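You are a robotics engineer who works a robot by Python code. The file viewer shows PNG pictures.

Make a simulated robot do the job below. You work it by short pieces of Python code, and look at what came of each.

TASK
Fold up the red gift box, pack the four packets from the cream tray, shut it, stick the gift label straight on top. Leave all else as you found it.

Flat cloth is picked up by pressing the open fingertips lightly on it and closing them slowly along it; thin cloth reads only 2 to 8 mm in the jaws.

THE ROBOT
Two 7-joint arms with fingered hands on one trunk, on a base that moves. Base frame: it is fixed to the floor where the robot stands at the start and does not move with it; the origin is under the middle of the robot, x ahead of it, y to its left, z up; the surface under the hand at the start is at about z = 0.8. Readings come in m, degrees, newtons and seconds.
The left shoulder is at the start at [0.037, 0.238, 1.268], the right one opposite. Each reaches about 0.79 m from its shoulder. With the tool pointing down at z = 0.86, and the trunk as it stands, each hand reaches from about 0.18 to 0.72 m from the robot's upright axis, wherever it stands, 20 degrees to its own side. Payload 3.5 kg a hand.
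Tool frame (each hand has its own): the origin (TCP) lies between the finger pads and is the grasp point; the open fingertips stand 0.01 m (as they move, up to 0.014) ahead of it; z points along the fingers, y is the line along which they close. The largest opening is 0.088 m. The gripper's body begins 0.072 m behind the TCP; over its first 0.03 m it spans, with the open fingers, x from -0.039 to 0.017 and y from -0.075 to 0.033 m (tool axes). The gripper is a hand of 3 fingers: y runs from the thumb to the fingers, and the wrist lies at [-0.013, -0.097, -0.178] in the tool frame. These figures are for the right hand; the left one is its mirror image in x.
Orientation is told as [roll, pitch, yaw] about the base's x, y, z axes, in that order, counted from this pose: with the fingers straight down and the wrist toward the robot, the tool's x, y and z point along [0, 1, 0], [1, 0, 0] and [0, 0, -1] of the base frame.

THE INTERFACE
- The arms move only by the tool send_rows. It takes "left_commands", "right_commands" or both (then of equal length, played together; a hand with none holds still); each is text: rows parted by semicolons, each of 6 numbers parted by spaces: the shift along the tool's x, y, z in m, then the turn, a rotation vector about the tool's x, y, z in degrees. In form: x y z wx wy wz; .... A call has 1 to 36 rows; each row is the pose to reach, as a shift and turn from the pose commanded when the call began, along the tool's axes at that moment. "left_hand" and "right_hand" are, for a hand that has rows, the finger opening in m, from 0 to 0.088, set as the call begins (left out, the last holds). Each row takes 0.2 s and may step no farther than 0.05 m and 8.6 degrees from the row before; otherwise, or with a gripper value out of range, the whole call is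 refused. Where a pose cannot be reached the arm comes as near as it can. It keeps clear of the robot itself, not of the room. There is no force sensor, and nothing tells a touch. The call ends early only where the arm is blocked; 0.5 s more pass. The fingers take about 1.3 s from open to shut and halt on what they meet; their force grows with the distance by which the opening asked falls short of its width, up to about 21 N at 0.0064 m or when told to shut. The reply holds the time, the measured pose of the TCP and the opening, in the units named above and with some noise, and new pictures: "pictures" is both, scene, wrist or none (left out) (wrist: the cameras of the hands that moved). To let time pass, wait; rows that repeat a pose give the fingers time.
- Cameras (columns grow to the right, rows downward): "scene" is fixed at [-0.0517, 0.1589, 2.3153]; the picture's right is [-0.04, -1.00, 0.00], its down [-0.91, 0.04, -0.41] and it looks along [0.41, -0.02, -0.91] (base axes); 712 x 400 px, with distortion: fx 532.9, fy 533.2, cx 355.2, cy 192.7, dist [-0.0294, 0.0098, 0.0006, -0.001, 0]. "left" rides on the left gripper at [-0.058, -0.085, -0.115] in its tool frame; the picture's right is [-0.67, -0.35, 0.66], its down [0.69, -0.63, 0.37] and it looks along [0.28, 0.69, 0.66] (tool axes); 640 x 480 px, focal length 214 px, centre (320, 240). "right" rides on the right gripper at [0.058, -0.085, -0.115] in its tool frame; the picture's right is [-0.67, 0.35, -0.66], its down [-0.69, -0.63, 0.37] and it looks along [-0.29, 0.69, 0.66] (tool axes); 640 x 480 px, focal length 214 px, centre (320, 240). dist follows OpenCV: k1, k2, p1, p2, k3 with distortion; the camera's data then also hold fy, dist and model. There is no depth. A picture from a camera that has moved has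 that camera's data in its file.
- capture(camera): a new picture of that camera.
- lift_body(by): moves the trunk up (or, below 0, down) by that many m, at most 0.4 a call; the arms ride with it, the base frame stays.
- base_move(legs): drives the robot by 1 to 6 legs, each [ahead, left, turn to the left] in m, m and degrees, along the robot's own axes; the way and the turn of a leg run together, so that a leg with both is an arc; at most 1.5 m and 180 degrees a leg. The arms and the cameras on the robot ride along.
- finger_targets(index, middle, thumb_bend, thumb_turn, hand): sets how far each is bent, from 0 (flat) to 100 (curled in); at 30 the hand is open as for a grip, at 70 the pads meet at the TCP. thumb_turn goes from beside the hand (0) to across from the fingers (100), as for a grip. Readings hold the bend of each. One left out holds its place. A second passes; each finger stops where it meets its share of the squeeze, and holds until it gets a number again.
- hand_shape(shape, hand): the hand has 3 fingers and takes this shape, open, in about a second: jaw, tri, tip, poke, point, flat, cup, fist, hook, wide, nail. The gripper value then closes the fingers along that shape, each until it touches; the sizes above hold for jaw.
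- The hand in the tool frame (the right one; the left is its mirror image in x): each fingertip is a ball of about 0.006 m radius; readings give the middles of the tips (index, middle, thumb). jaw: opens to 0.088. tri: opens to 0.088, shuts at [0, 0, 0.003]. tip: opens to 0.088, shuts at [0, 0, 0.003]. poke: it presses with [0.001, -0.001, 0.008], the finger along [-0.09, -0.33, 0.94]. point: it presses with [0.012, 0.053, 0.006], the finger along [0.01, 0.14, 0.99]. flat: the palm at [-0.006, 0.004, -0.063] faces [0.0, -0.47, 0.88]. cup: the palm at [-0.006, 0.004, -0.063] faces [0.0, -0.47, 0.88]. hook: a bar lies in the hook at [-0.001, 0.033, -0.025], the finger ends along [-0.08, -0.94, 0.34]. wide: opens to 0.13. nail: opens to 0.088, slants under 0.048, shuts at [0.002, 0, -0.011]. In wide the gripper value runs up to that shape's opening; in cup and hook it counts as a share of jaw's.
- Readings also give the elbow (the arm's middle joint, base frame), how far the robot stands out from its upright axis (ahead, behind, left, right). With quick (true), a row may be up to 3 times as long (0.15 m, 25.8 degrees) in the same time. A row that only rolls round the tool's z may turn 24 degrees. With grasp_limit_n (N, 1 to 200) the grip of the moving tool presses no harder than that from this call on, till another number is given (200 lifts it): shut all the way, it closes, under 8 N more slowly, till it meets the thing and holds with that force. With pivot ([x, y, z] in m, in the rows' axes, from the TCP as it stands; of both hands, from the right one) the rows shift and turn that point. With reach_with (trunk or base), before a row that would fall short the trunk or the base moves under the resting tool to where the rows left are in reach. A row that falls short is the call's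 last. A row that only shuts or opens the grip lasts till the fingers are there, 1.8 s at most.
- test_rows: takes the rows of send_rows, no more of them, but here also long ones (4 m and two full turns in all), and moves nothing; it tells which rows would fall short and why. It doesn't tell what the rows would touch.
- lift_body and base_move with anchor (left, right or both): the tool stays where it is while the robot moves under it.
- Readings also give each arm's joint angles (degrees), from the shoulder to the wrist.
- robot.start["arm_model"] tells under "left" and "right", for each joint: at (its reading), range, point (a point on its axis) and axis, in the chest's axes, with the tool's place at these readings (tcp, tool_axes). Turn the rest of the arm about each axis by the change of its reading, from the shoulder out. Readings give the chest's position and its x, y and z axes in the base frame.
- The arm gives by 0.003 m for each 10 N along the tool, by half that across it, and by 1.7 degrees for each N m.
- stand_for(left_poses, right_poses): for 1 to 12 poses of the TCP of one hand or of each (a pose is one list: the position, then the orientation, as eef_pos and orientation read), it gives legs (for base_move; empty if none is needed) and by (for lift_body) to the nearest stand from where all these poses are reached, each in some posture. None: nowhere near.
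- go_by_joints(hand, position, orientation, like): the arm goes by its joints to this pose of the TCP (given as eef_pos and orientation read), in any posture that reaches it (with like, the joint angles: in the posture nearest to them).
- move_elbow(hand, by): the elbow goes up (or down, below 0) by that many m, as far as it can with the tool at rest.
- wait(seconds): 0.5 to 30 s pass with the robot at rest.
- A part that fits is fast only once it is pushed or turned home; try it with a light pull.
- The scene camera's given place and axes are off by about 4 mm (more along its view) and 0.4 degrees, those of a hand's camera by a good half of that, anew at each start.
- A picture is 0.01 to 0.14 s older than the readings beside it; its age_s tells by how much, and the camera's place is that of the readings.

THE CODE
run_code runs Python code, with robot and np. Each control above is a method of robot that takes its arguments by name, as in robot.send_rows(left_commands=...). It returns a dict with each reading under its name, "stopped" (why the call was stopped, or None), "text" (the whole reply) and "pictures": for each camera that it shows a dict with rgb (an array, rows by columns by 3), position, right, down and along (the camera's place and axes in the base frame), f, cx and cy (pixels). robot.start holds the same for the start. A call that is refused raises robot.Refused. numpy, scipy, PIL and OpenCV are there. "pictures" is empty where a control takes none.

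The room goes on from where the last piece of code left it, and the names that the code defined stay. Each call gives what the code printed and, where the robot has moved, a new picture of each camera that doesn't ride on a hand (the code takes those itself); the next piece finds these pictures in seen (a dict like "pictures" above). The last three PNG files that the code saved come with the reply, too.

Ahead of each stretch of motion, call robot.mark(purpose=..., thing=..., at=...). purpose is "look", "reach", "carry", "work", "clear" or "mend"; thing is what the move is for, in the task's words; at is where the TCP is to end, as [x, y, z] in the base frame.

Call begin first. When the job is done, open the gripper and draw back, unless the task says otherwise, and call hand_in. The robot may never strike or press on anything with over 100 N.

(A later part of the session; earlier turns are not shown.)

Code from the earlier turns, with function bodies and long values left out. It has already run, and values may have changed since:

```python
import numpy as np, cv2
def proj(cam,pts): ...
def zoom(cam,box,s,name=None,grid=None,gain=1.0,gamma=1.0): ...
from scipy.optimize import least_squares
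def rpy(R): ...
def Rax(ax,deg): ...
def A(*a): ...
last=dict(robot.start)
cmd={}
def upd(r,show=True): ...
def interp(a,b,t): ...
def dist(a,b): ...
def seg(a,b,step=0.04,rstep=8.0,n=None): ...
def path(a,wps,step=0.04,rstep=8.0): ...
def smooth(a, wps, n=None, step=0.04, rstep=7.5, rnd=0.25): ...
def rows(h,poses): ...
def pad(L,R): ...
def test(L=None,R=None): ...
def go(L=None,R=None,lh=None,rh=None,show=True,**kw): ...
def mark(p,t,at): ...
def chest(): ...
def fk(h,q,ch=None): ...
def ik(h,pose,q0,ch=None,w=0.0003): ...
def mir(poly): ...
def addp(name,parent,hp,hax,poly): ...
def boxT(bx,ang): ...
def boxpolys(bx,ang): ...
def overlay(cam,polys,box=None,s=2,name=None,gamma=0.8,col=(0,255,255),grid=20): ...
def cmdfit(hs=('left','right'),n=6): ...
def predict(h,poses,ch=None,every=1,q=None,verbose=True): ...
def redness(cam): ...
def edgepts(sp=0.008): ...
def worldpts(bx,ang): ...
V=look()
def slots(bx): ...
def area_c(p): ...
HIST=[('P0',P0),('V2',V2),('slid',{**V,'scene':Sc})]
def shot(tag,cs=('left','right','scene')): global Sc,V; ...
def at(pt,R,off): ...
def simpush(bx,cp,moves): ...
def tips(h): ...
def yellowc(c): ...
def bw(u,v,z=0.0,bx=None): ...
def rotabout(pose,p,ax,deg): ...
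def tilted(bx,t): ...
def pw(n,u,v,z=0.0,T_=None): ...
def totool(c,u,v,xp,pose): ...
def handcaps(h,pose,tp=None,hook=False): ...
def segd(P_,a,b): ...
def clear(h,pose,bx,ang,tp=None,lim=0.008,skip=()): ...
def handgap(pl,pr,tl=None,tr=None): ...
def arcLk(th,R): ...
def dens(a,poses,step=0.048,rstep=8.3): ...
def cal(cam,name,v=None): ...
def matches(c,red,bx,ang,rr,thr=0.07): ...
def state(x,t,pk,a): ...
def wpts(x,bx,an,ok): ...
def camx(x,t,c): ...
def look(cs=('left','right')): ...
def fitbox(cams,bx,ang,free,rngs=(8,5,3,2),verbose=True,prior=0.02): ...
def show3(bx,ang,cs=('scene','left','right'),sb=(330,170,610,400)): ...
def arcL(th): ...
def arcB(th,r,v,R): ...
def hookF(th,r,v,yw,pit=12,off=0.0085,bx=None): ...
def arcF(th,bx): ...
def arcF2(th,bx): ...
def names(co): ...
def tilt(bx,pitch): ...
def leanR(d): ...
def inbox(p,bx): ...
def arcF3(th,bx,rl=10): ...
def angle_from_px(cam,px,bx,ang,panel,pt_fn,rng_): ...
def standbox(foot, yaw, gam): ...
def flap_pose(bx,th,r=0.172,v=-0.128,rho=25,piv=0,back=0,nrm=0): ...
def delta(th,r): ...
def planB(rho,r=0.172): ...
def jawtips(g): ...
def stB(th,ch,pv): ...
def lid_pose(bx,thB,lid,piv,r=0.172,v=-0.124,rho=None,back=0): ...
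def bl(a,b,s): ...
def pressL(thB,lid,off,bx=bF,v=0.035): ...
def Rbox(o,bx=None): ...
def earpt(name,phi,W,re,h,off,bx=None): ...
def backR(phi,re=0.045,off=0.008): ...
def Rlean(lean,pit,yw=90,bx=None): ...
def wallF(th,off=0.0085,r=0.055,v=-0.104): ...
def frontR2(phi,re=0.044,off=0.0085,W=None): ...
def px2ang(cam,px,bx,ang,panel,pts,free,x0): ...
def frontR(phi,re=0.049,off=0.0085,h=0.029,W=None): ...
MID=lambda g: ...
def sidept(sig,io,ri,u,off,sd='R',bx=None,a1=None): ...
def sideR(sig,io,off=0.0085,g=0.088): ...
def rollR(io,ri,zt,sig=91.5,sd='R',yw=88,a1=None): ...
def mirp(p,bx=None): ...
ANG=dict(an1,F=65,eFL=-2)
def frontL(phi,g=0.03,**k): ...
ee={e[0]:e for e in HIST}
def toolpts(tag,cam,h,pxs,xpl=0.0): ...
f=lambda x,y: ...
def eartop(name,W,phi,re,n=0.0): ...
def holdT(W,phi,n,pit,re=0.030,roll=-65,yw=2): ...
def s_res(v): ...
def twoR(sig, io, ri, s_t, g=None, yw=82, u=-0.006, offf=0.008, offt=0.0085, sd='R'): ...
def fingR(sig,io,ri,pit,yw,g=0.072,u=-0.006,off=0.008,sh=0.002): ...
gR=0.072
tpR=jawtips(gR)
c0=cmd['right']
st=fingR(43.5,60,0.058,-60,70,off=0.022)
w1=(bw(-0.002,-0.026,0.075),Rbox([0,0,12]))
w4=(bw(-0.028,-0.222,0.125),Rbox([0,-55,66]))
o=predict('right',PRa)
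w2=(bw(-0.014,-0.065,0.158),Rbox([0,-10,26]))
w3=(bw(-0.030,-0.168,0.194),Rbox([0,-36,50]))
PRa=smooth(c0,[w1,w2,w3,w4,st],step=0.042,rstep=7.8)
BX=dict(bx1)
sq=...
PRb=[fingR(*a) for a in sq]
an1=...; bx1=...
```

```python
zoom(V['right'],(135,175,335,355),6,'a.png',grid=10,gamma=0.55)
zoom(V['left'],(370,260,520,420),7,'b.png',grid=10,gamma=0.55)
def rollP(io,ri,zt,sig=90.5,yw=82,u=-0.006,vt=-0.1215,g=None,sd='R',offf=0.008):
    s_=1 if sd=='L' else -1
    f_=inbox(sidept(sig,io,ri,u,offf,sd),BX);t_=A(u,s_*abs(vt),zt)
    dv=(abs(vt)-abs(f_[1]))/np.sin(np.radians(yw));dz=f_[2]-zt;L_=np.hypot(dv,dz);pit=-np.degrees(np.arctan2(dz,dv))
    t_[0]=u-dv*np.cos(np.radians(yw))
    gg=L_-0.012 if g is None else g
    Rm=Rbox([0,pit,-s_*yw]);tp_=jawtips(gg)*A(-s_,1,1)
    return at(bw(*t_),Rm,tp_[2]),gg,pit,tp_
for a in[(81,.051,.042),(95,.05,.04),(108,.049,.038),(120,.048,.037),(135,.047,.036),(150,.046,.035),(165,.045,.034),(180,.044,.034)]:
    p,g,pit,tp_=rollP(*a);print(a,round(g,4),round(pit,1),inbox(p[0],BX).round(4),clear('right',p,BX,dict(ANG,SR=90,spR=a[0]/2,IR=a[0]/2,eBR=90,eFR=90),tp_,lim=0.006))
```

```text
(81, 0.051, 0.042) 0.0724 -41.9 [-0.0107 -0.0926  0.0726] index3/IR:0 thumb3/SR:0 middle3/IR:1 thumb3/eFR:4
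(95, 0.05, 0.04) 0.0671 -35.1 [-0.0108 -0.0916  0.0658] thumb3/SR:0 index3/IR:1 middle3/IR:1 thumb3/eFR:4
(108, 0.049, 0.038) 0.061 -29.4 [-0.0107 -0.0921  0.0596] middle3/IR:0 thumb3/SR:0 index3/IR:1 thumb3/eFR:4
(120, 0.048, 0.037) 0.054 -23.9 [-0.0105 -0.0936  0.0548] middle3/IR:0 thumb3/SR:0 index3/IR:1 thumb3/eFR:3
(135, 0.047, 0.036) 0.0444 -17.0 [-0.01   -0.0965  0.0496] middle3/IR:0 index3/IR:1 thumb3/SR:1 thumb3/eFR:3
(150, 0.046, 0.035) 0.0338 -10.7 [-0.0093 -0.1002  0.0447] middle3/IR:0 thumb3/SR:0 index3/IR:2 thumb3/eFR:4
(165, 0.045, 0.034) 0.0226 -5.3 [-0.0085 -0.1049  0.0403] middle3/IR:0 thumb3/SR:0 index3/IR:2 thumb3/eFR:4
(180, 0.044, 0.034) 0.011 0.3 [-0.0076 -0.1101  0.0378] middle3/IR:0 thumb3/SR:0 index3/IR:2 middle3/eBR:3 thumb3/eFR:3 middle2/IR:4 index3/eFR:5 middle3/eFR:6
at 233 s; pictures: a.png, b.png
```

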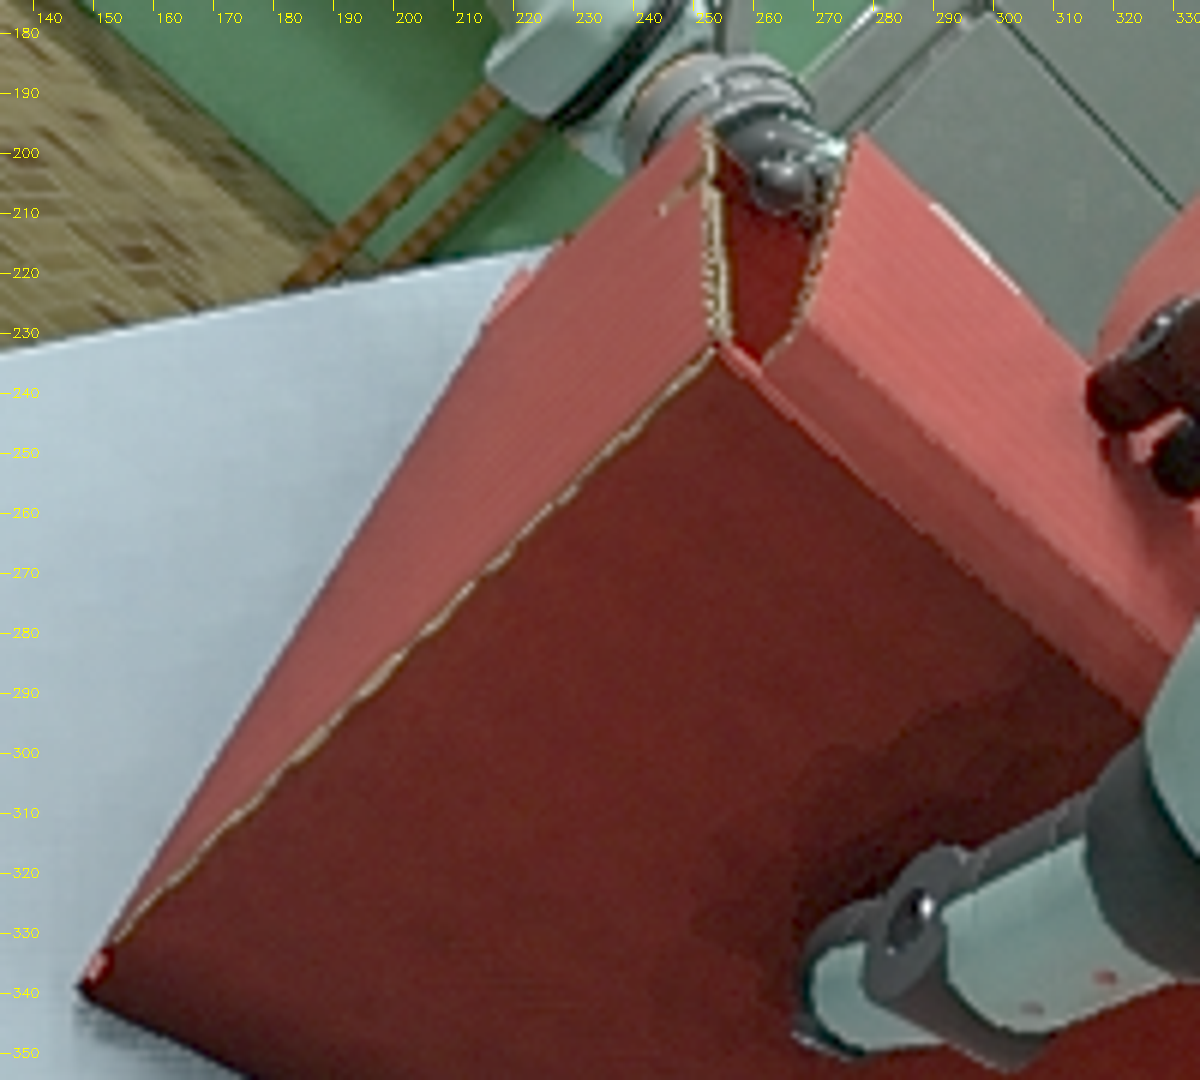

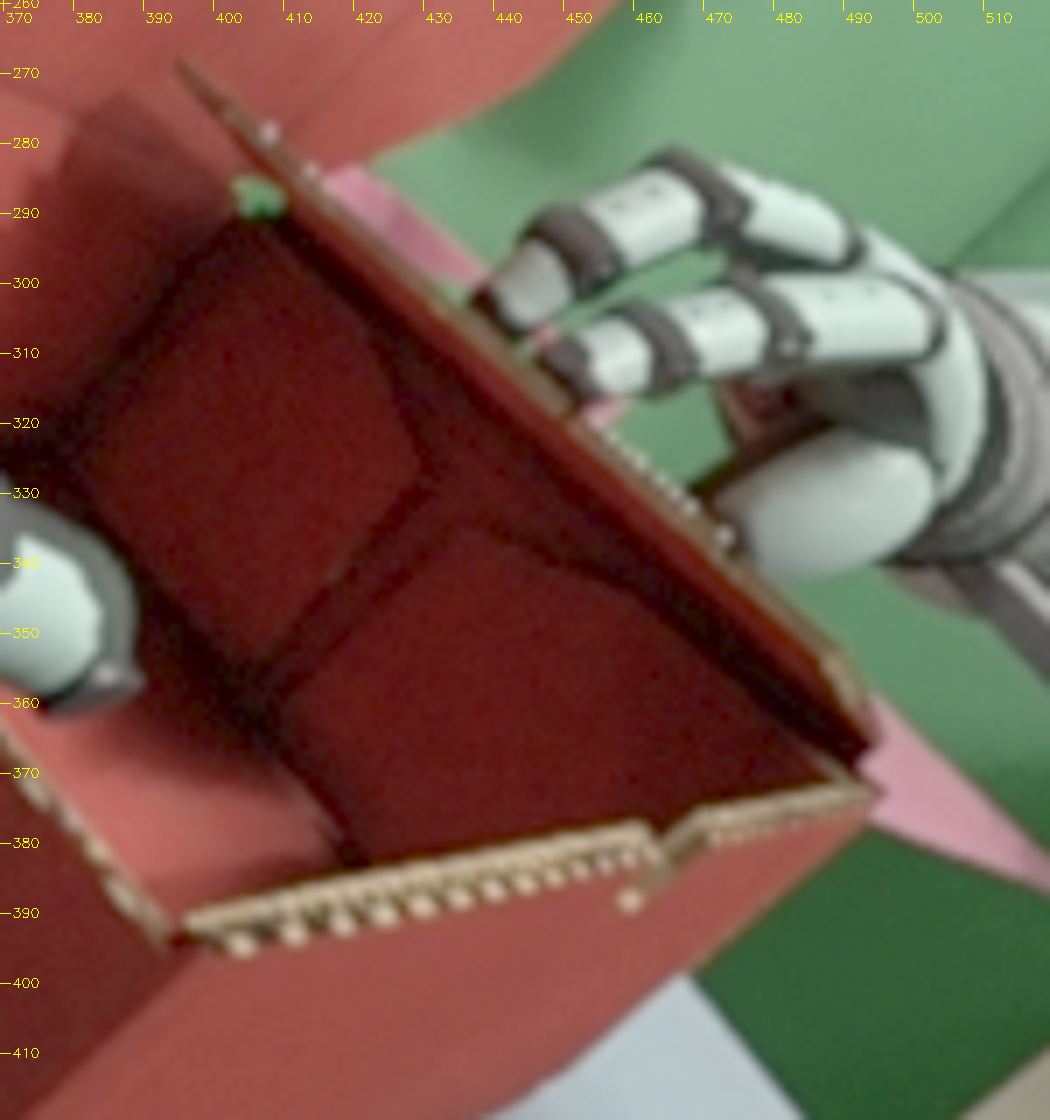

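```python
ANG.update(SR=90,eBR=90,eFR=90)
sq=[(90,.0505,.041),(100,.05,.04),(110,.049,.038),(120,.048,.037),(129,.0475,.0365),(135,.047,.036)]
PRb=[rollP(*a,vt=-0.123)[0] for a in sq];gE=rollP(*sq[-1],vt=-0.123)[1];print(gE)
robot.mark(purpose='work',thing='red gift box: right inner wall',at=[float(v) for v in rollP(180,.044,.034,vt=-0.123)[0][0]])
go(None,PRb,rh=round(gE,4),grasp_limit_n=7)
shot('c15')
bx1,an1=fitbox([V['scene'],V['left'],V['right']],BX,dict(ANG,SR=88,spR=65,IR=65),['x','y','yaw','B','F','lid','SR','IR'],rngs=(6,4,3,2))
show3(bx1,an1,cs=('scene',))
zoom(V['right'],(100,150,400,420),4,'r.png',grid=20,gamma=0.55)
zoom(V['left'],(350,250,520,420),7,'l.png',grid=10,gamma=0.55)
print(last['left_fingertips'],inbox(tips('right'),BX).round(4))
```

```text
0.04580504166842196
t 234.9 stopped None
left [ 0.3329 -0.1002  0.882 ] [-87.   -8.5  12.9] err mm [-1.  -0.   2.9] 0.5deg gap 0.0753 [40.0, 52.0, 34.0, 95.0] q [26.7, 47.0, -39.6, 95.8, 37.3, 14.0, 84.6] elb [-0.0304, 0.209, 0.9303]
right [ 0.3551 -0.3005  0.8524] [  0.  -16.8  93. ] err mm [1.1 0.6 1.2] 0.3deg gap 0.0563 [43.0, 45.0, 45.0, 99.0] q [86.4, 44.5, -96.6, 65.3, -32.2, 56.5, 70.3] elb [0.147, -0.5765, 1.1152]
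  | right joints allow a turn about the tool's z of: [200.0, -40.0]
fit {'x': 0.3459, 'y': -0.2082, 'z': 0.8017, 'yaw': 11.1} {'B': 89.3, 'lid': 3.0, 'F': 87.8, 'eBR': 90.0, 'eFR': 90.0, 'eBL': 80.0, 'eFL': 81.0, 'SR': 88.3, 'spR': 65.0, 'IR': 42.5} n [226, 131, 190] med 0.45
[[-0.0053, 0.0382, 0.004], [0.0084, 0.0252, 0.0044], [-0.0051, -0.0537, 0.001]] [[-0.0087 -0.062   0.0568]
 [ 0.0049 -0.0647  0.0573]
 [-0.0128 -0.123   0.039 ]]
at 236 s; pictures: scene, a.png, r.png, l.png
```

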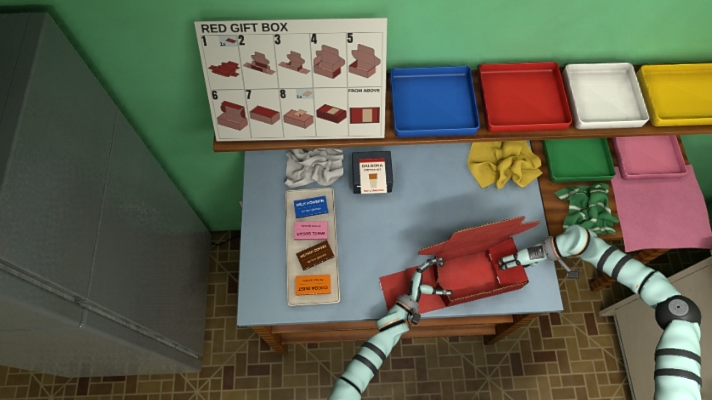

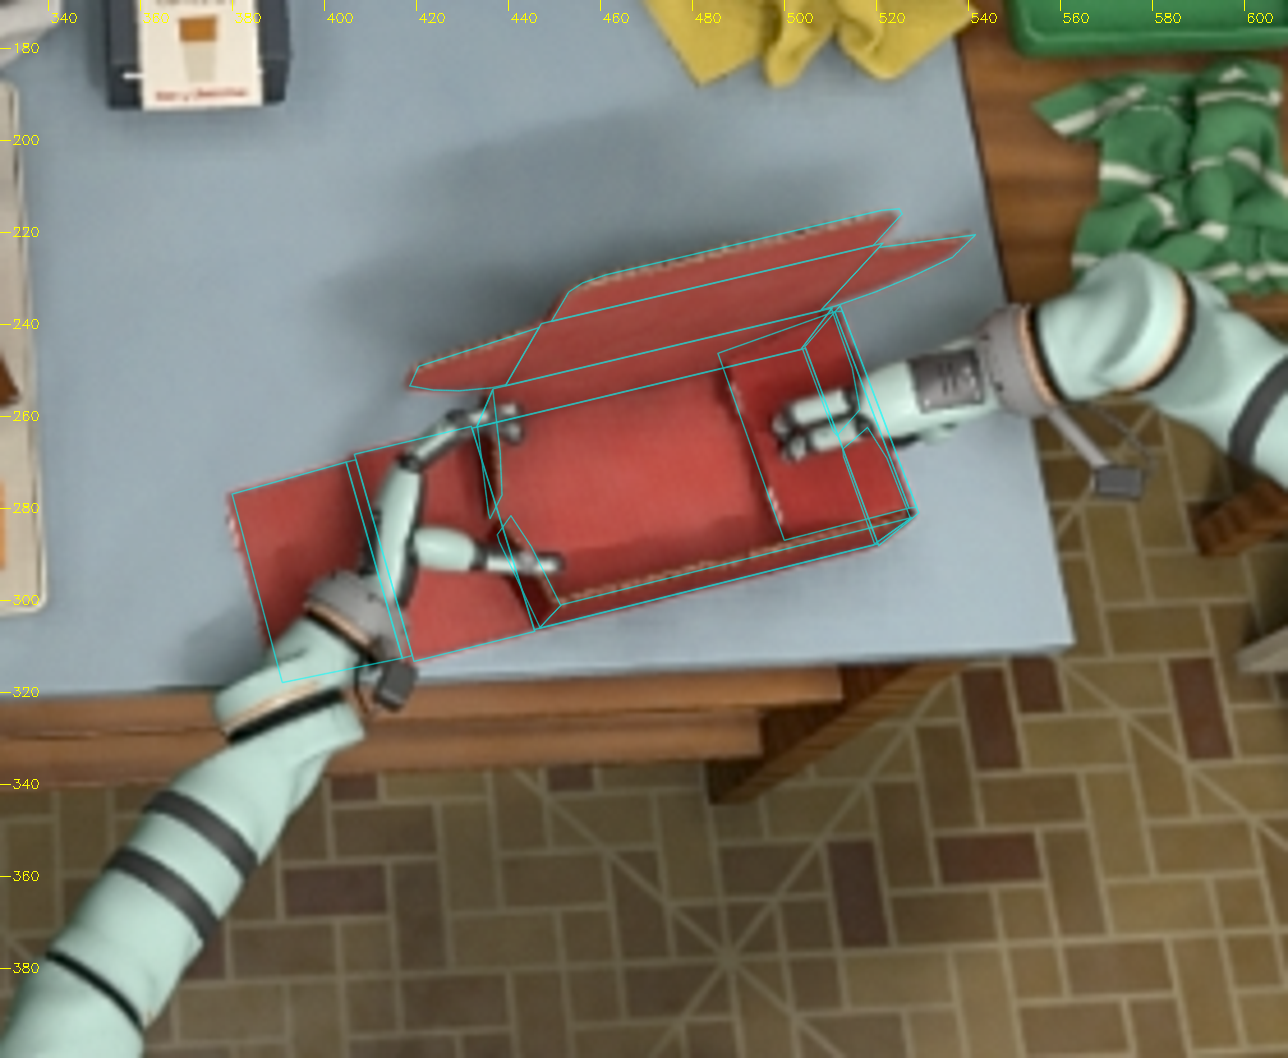

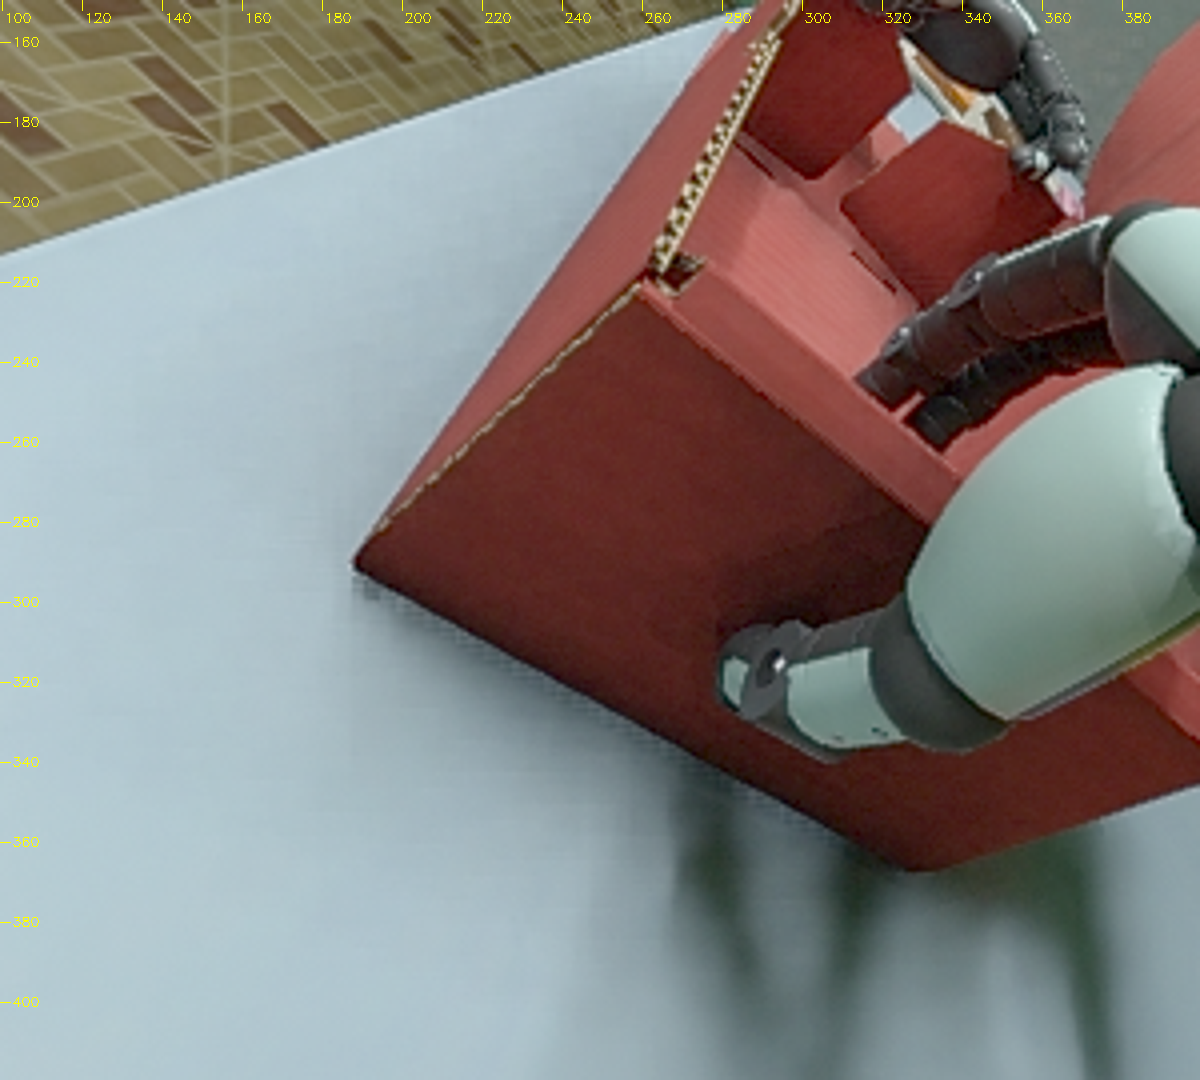

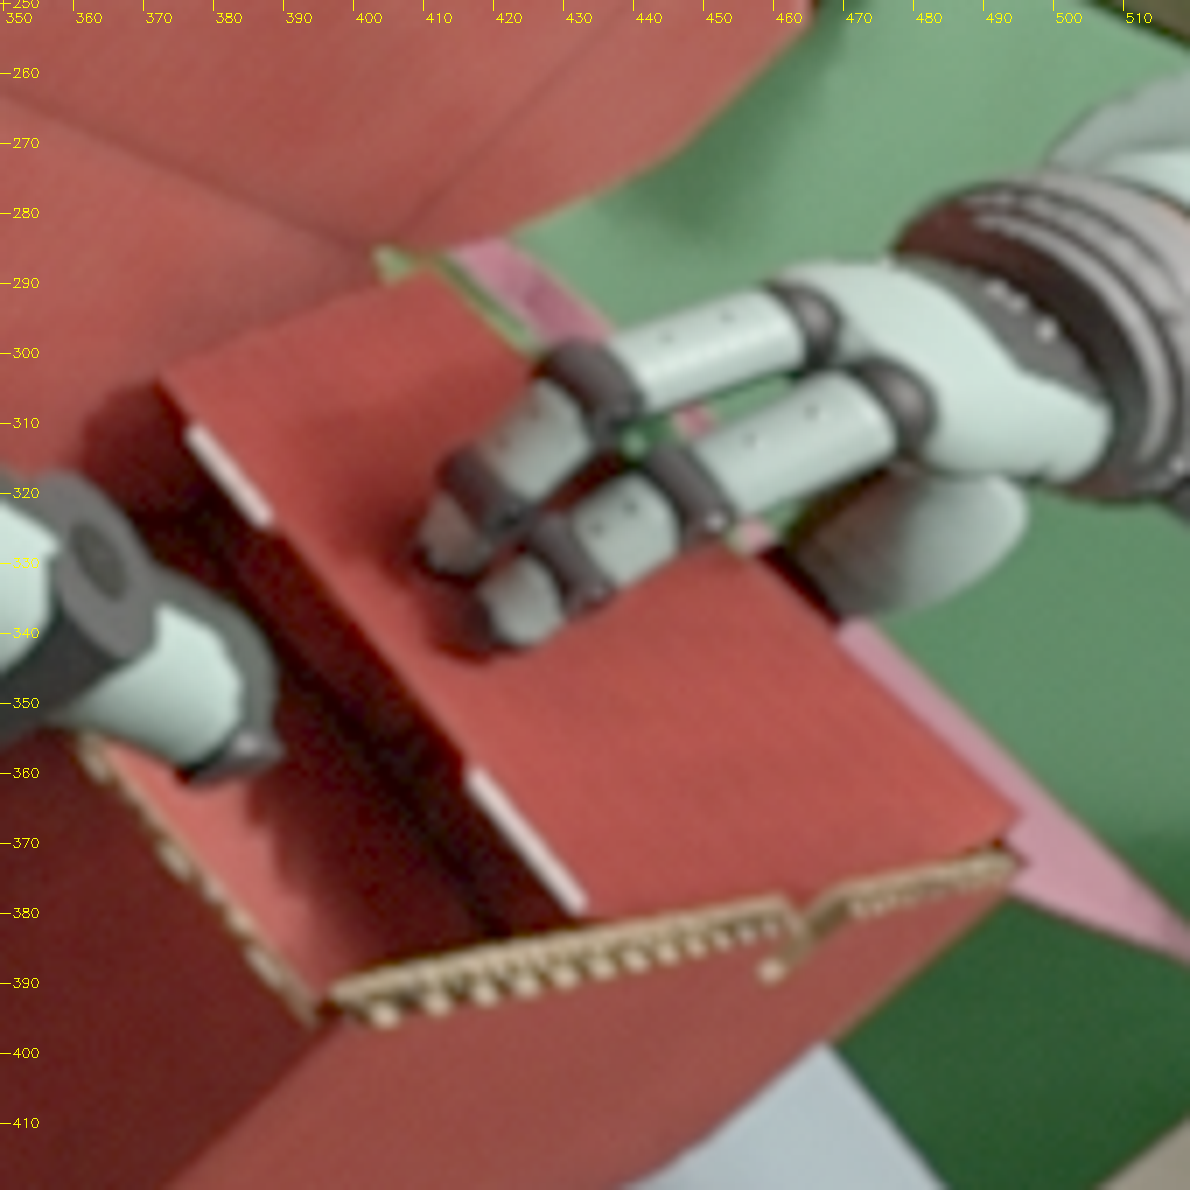

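```python
r=robot.capture(camera='left');print(r['text'][:1500])
shot('c16')
def iofit(cam,px,pts,sd='R',x0=(88,45,75)):
    def res(v):
        T_=boxT(BX,dict(ANG,**{'S'+sd:v[0],'sp'+sd:v[1],'I'+sd:v[2]}))['I'+sd];return np.r_[(proj(cam,np.array(pts)@T_[0].T+T_[1])-np.array(px)).ravel(),(v[0]-89)*0.3,(v[1]-60)*0.03]
    s=least_squares(res,x0);return s.x.round(1),s.fun.round(1)
zoom(V['left'],(350,250,520,420),7,'l.png',grid=10,gamma=0.55);
print(iofit(ee['c8'][1]['left'] if False else HIST[-2][1]['left'],[(372,303),(495,365.5)],[(0.061,-0.2738,-0.001),(-0.064,-0.198,-0.0015)]))
```

```text
taken
(array([88.2, 47.6, 78.7]), array([-0.5, -0.1,  1. ,  1.1, -0.2, -0.4]))
at 236 s; pictures: l.png
```

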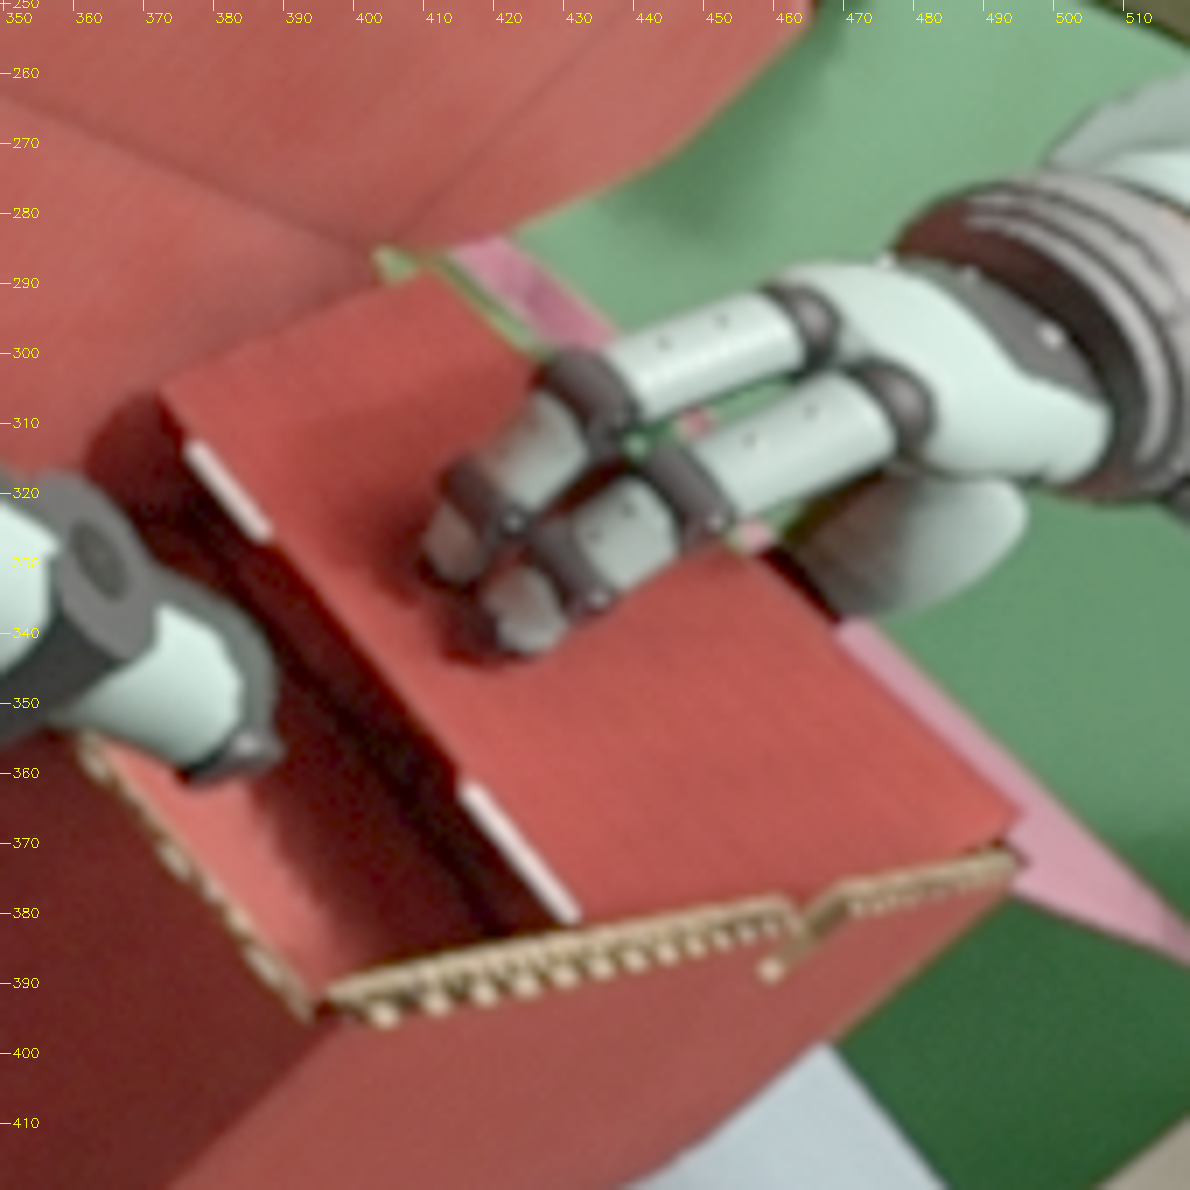

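```python
sq=[(143,.0465,.0355),(151,.046,.035),(159,.0455,.0345),(166,.045,.034),(170,.045,.034)]
PRb=[rollP(*a,vt=-0.123)[0] for a in sq];gE=rollP(*sq[-1],vt=-0.123)[1];print(gE)
go(None,PRb,rh=round(gE,4),grasp_limit_n=12)
shot('c17')
zoom(V['right'],(100,100,400,400),4,'r.png',grid=20,gamma=0.55)
zoom(V['left'],(350,250,520,420),7,'l.png',grid=10,gamma=0.55)
overlay(V['scene'],boxpolys(BX,dict(ANG,SR=89,spR=80,IR=85)),(440,200,580,320),8,'a.png')
print(last['left_fingertips'],inbox(tips('right'),BX).round(4))
```

```text
0.020324619664224084
t 237.0 stopped None
left [ 0.3329 -0.1008  0.882 ] [-87.   -8.4  12.9] err mm [-1.  -0.6  2.9] 0.4deg gap 0.0753 [40.0, 51.0, 34.0, 95.0] q [26.7, 47.1, -39.5, 96.0, 37.4, 13.8, 84.7] elb [-0.0278, 0.2084, 0.9351]
right [ 0.3592 -0.3118  0.8429] [ 0.  -2.5 93.1] err mm [ 1.5 -1.1  2. ] 0.1deg gap 0.0202 [65.0, 62.0, 62.0, 100.0] q [95.8, 41.2, -108.8, 66.0, -36.5, 52.7, 80.9] elb [0.1575, -0.5491, 1.1545]
  | right joints allow a turn about the tool's z of: [60.0, -40.0]
[[-0.0053, 0.0382, 0.004], [0.0076, 0.026, 0.004], [-0.005, -0.0516, 0.0013]] [[-0.0106 -0.0938  0.0395]
 [ 0.0048 -0.0949  0.0389]
 [-0.01   -0.1209  0.0382]]
at 237 s; pictures: scene, r.png, l.png, a.png
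```

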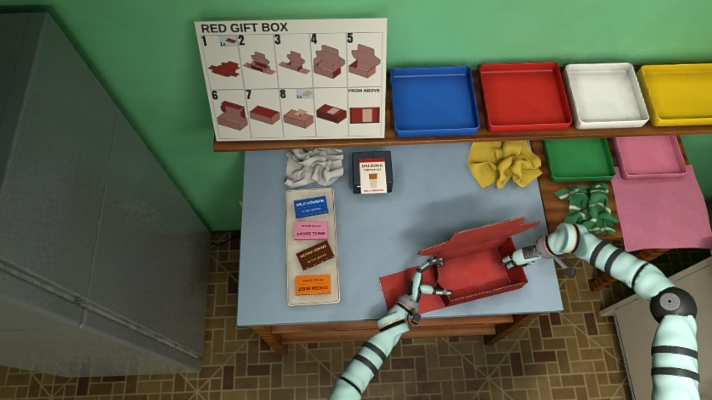

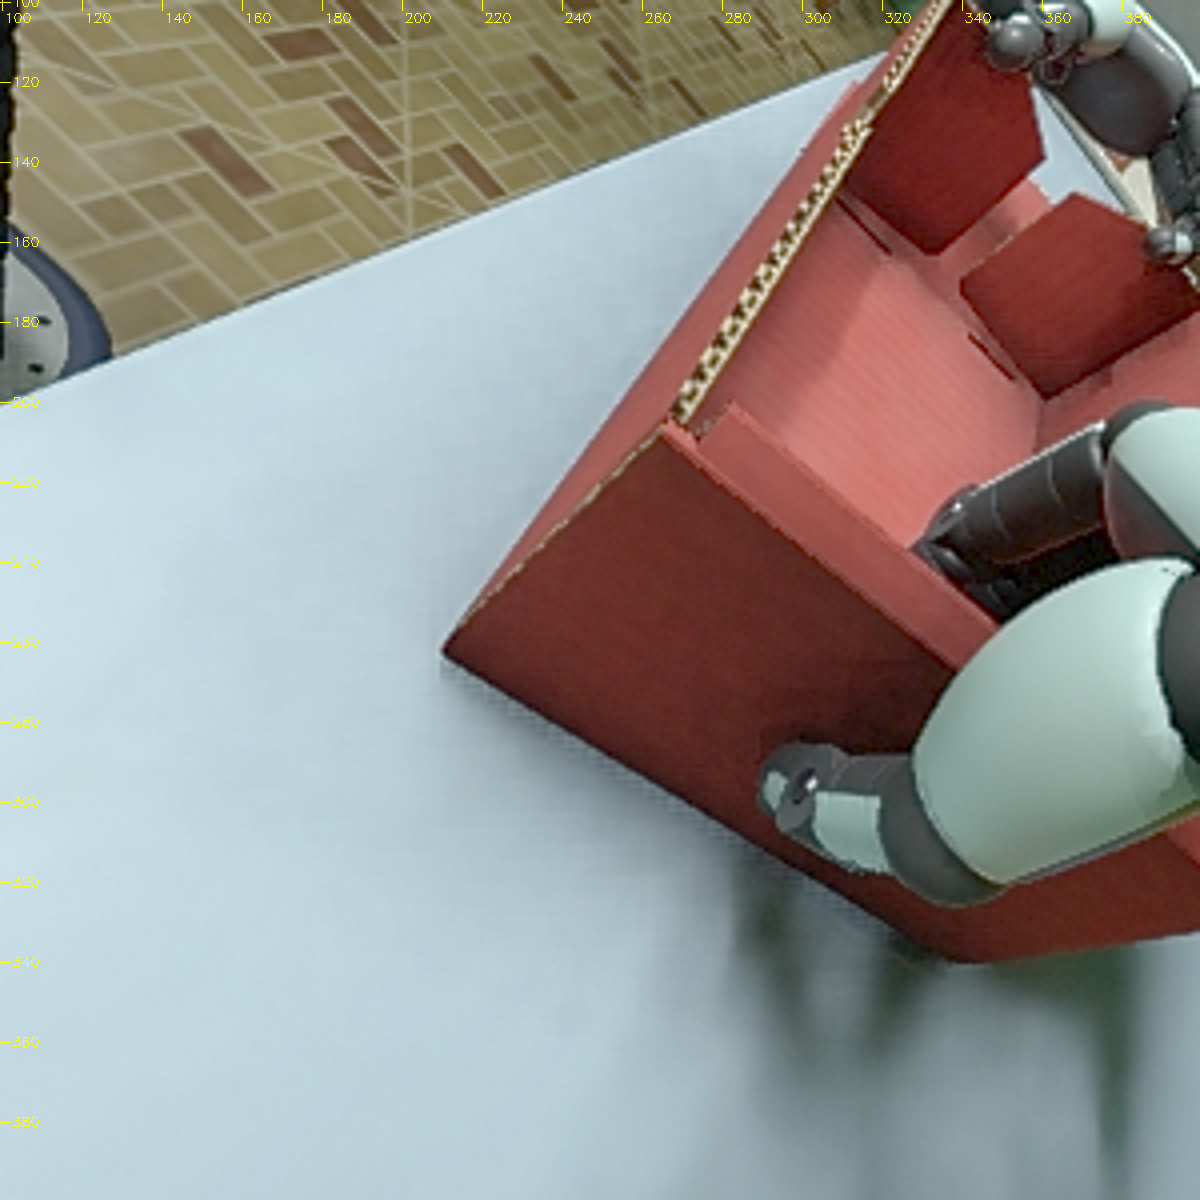

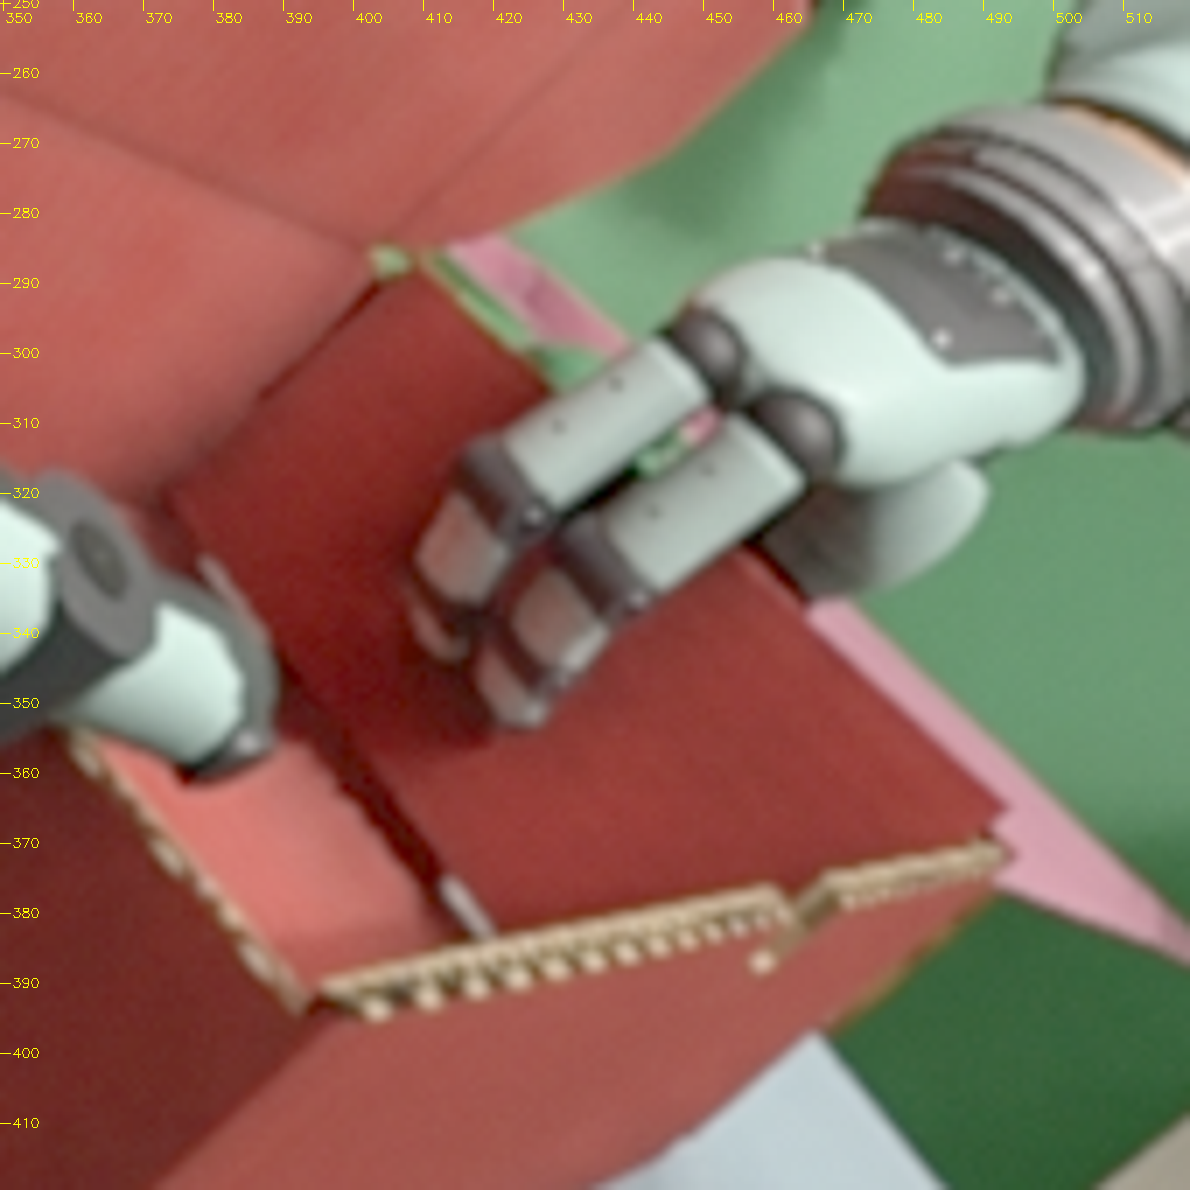

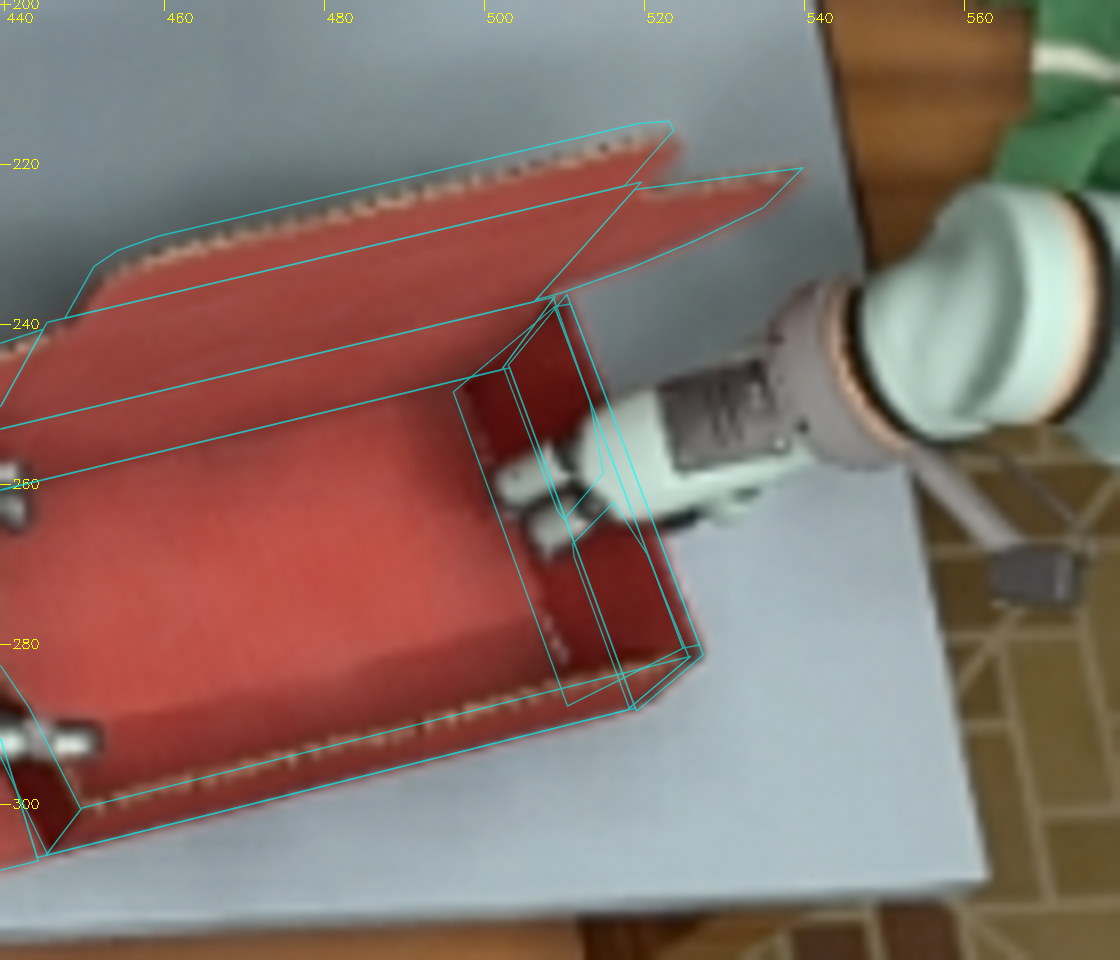

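```python
pin=(bw(-0.0075,-0.1112,0.0365),Rbox([0,0,82]))
go(None,[interp(cmd['right'],pin,0.7),pin],rh=0.0,grasp_limit_n=200)
shot('c18')
zoom(V['right'],(160,140,400,360),5,'r.png',grid=20,gamma=0.55)
zoom(V['left'],(350,250,520,420),7,'l.png',grid=10,gamma=0.55)
zoom(V['scene'],(470,220,550,300),12,'a.png',grid=10,gamma=0.7)
print(last['left_fingertips'],inbox(tips('right'),BX).round(4))
```

```text
t 237.9 stopped None
left [ 0.3329 -0.1004  0.882 ] [-87.   -8.4  12.9] err mm [-1.  -0.2  2.9] 0.4deg gap 0.0753 [40.0, 51.0, 34.0, 95.0] q [26.8, 47.1, -39.5, 96.0, 37.4, 13.8, 84.7] elb [-0.0278, 0.2084, 0.9351]
right [ 0.3599 -0.3146  0.839 ] [ 0.   0.2 93.3] err mm [ 0.7 -0.2  0.8] 0.2deg gap 0.0166 [68.0, 64.0, 64.0, 100.0] q [97.1, 40.1, -110.7, 65.3, -37.8, 52.9, 82.5] elb [0.1618, -0.5439, 1.1576]
  | right joints allow a turn about the tool's z of: [60.0, -40.0]
[[-0.0053, 0.0382, 0.004], [0.0076, 0.026, 0.004], [-0.005, -0.0516, 0.0013]] [[-0.0103 -0.0997  0.0361]
 [ 0.0046 -0.0996  0.0349]
 [-0.0091 -0.1205  0.036 ]]
at 238 s; pictures: scene, r.png, l.png, a.png
```

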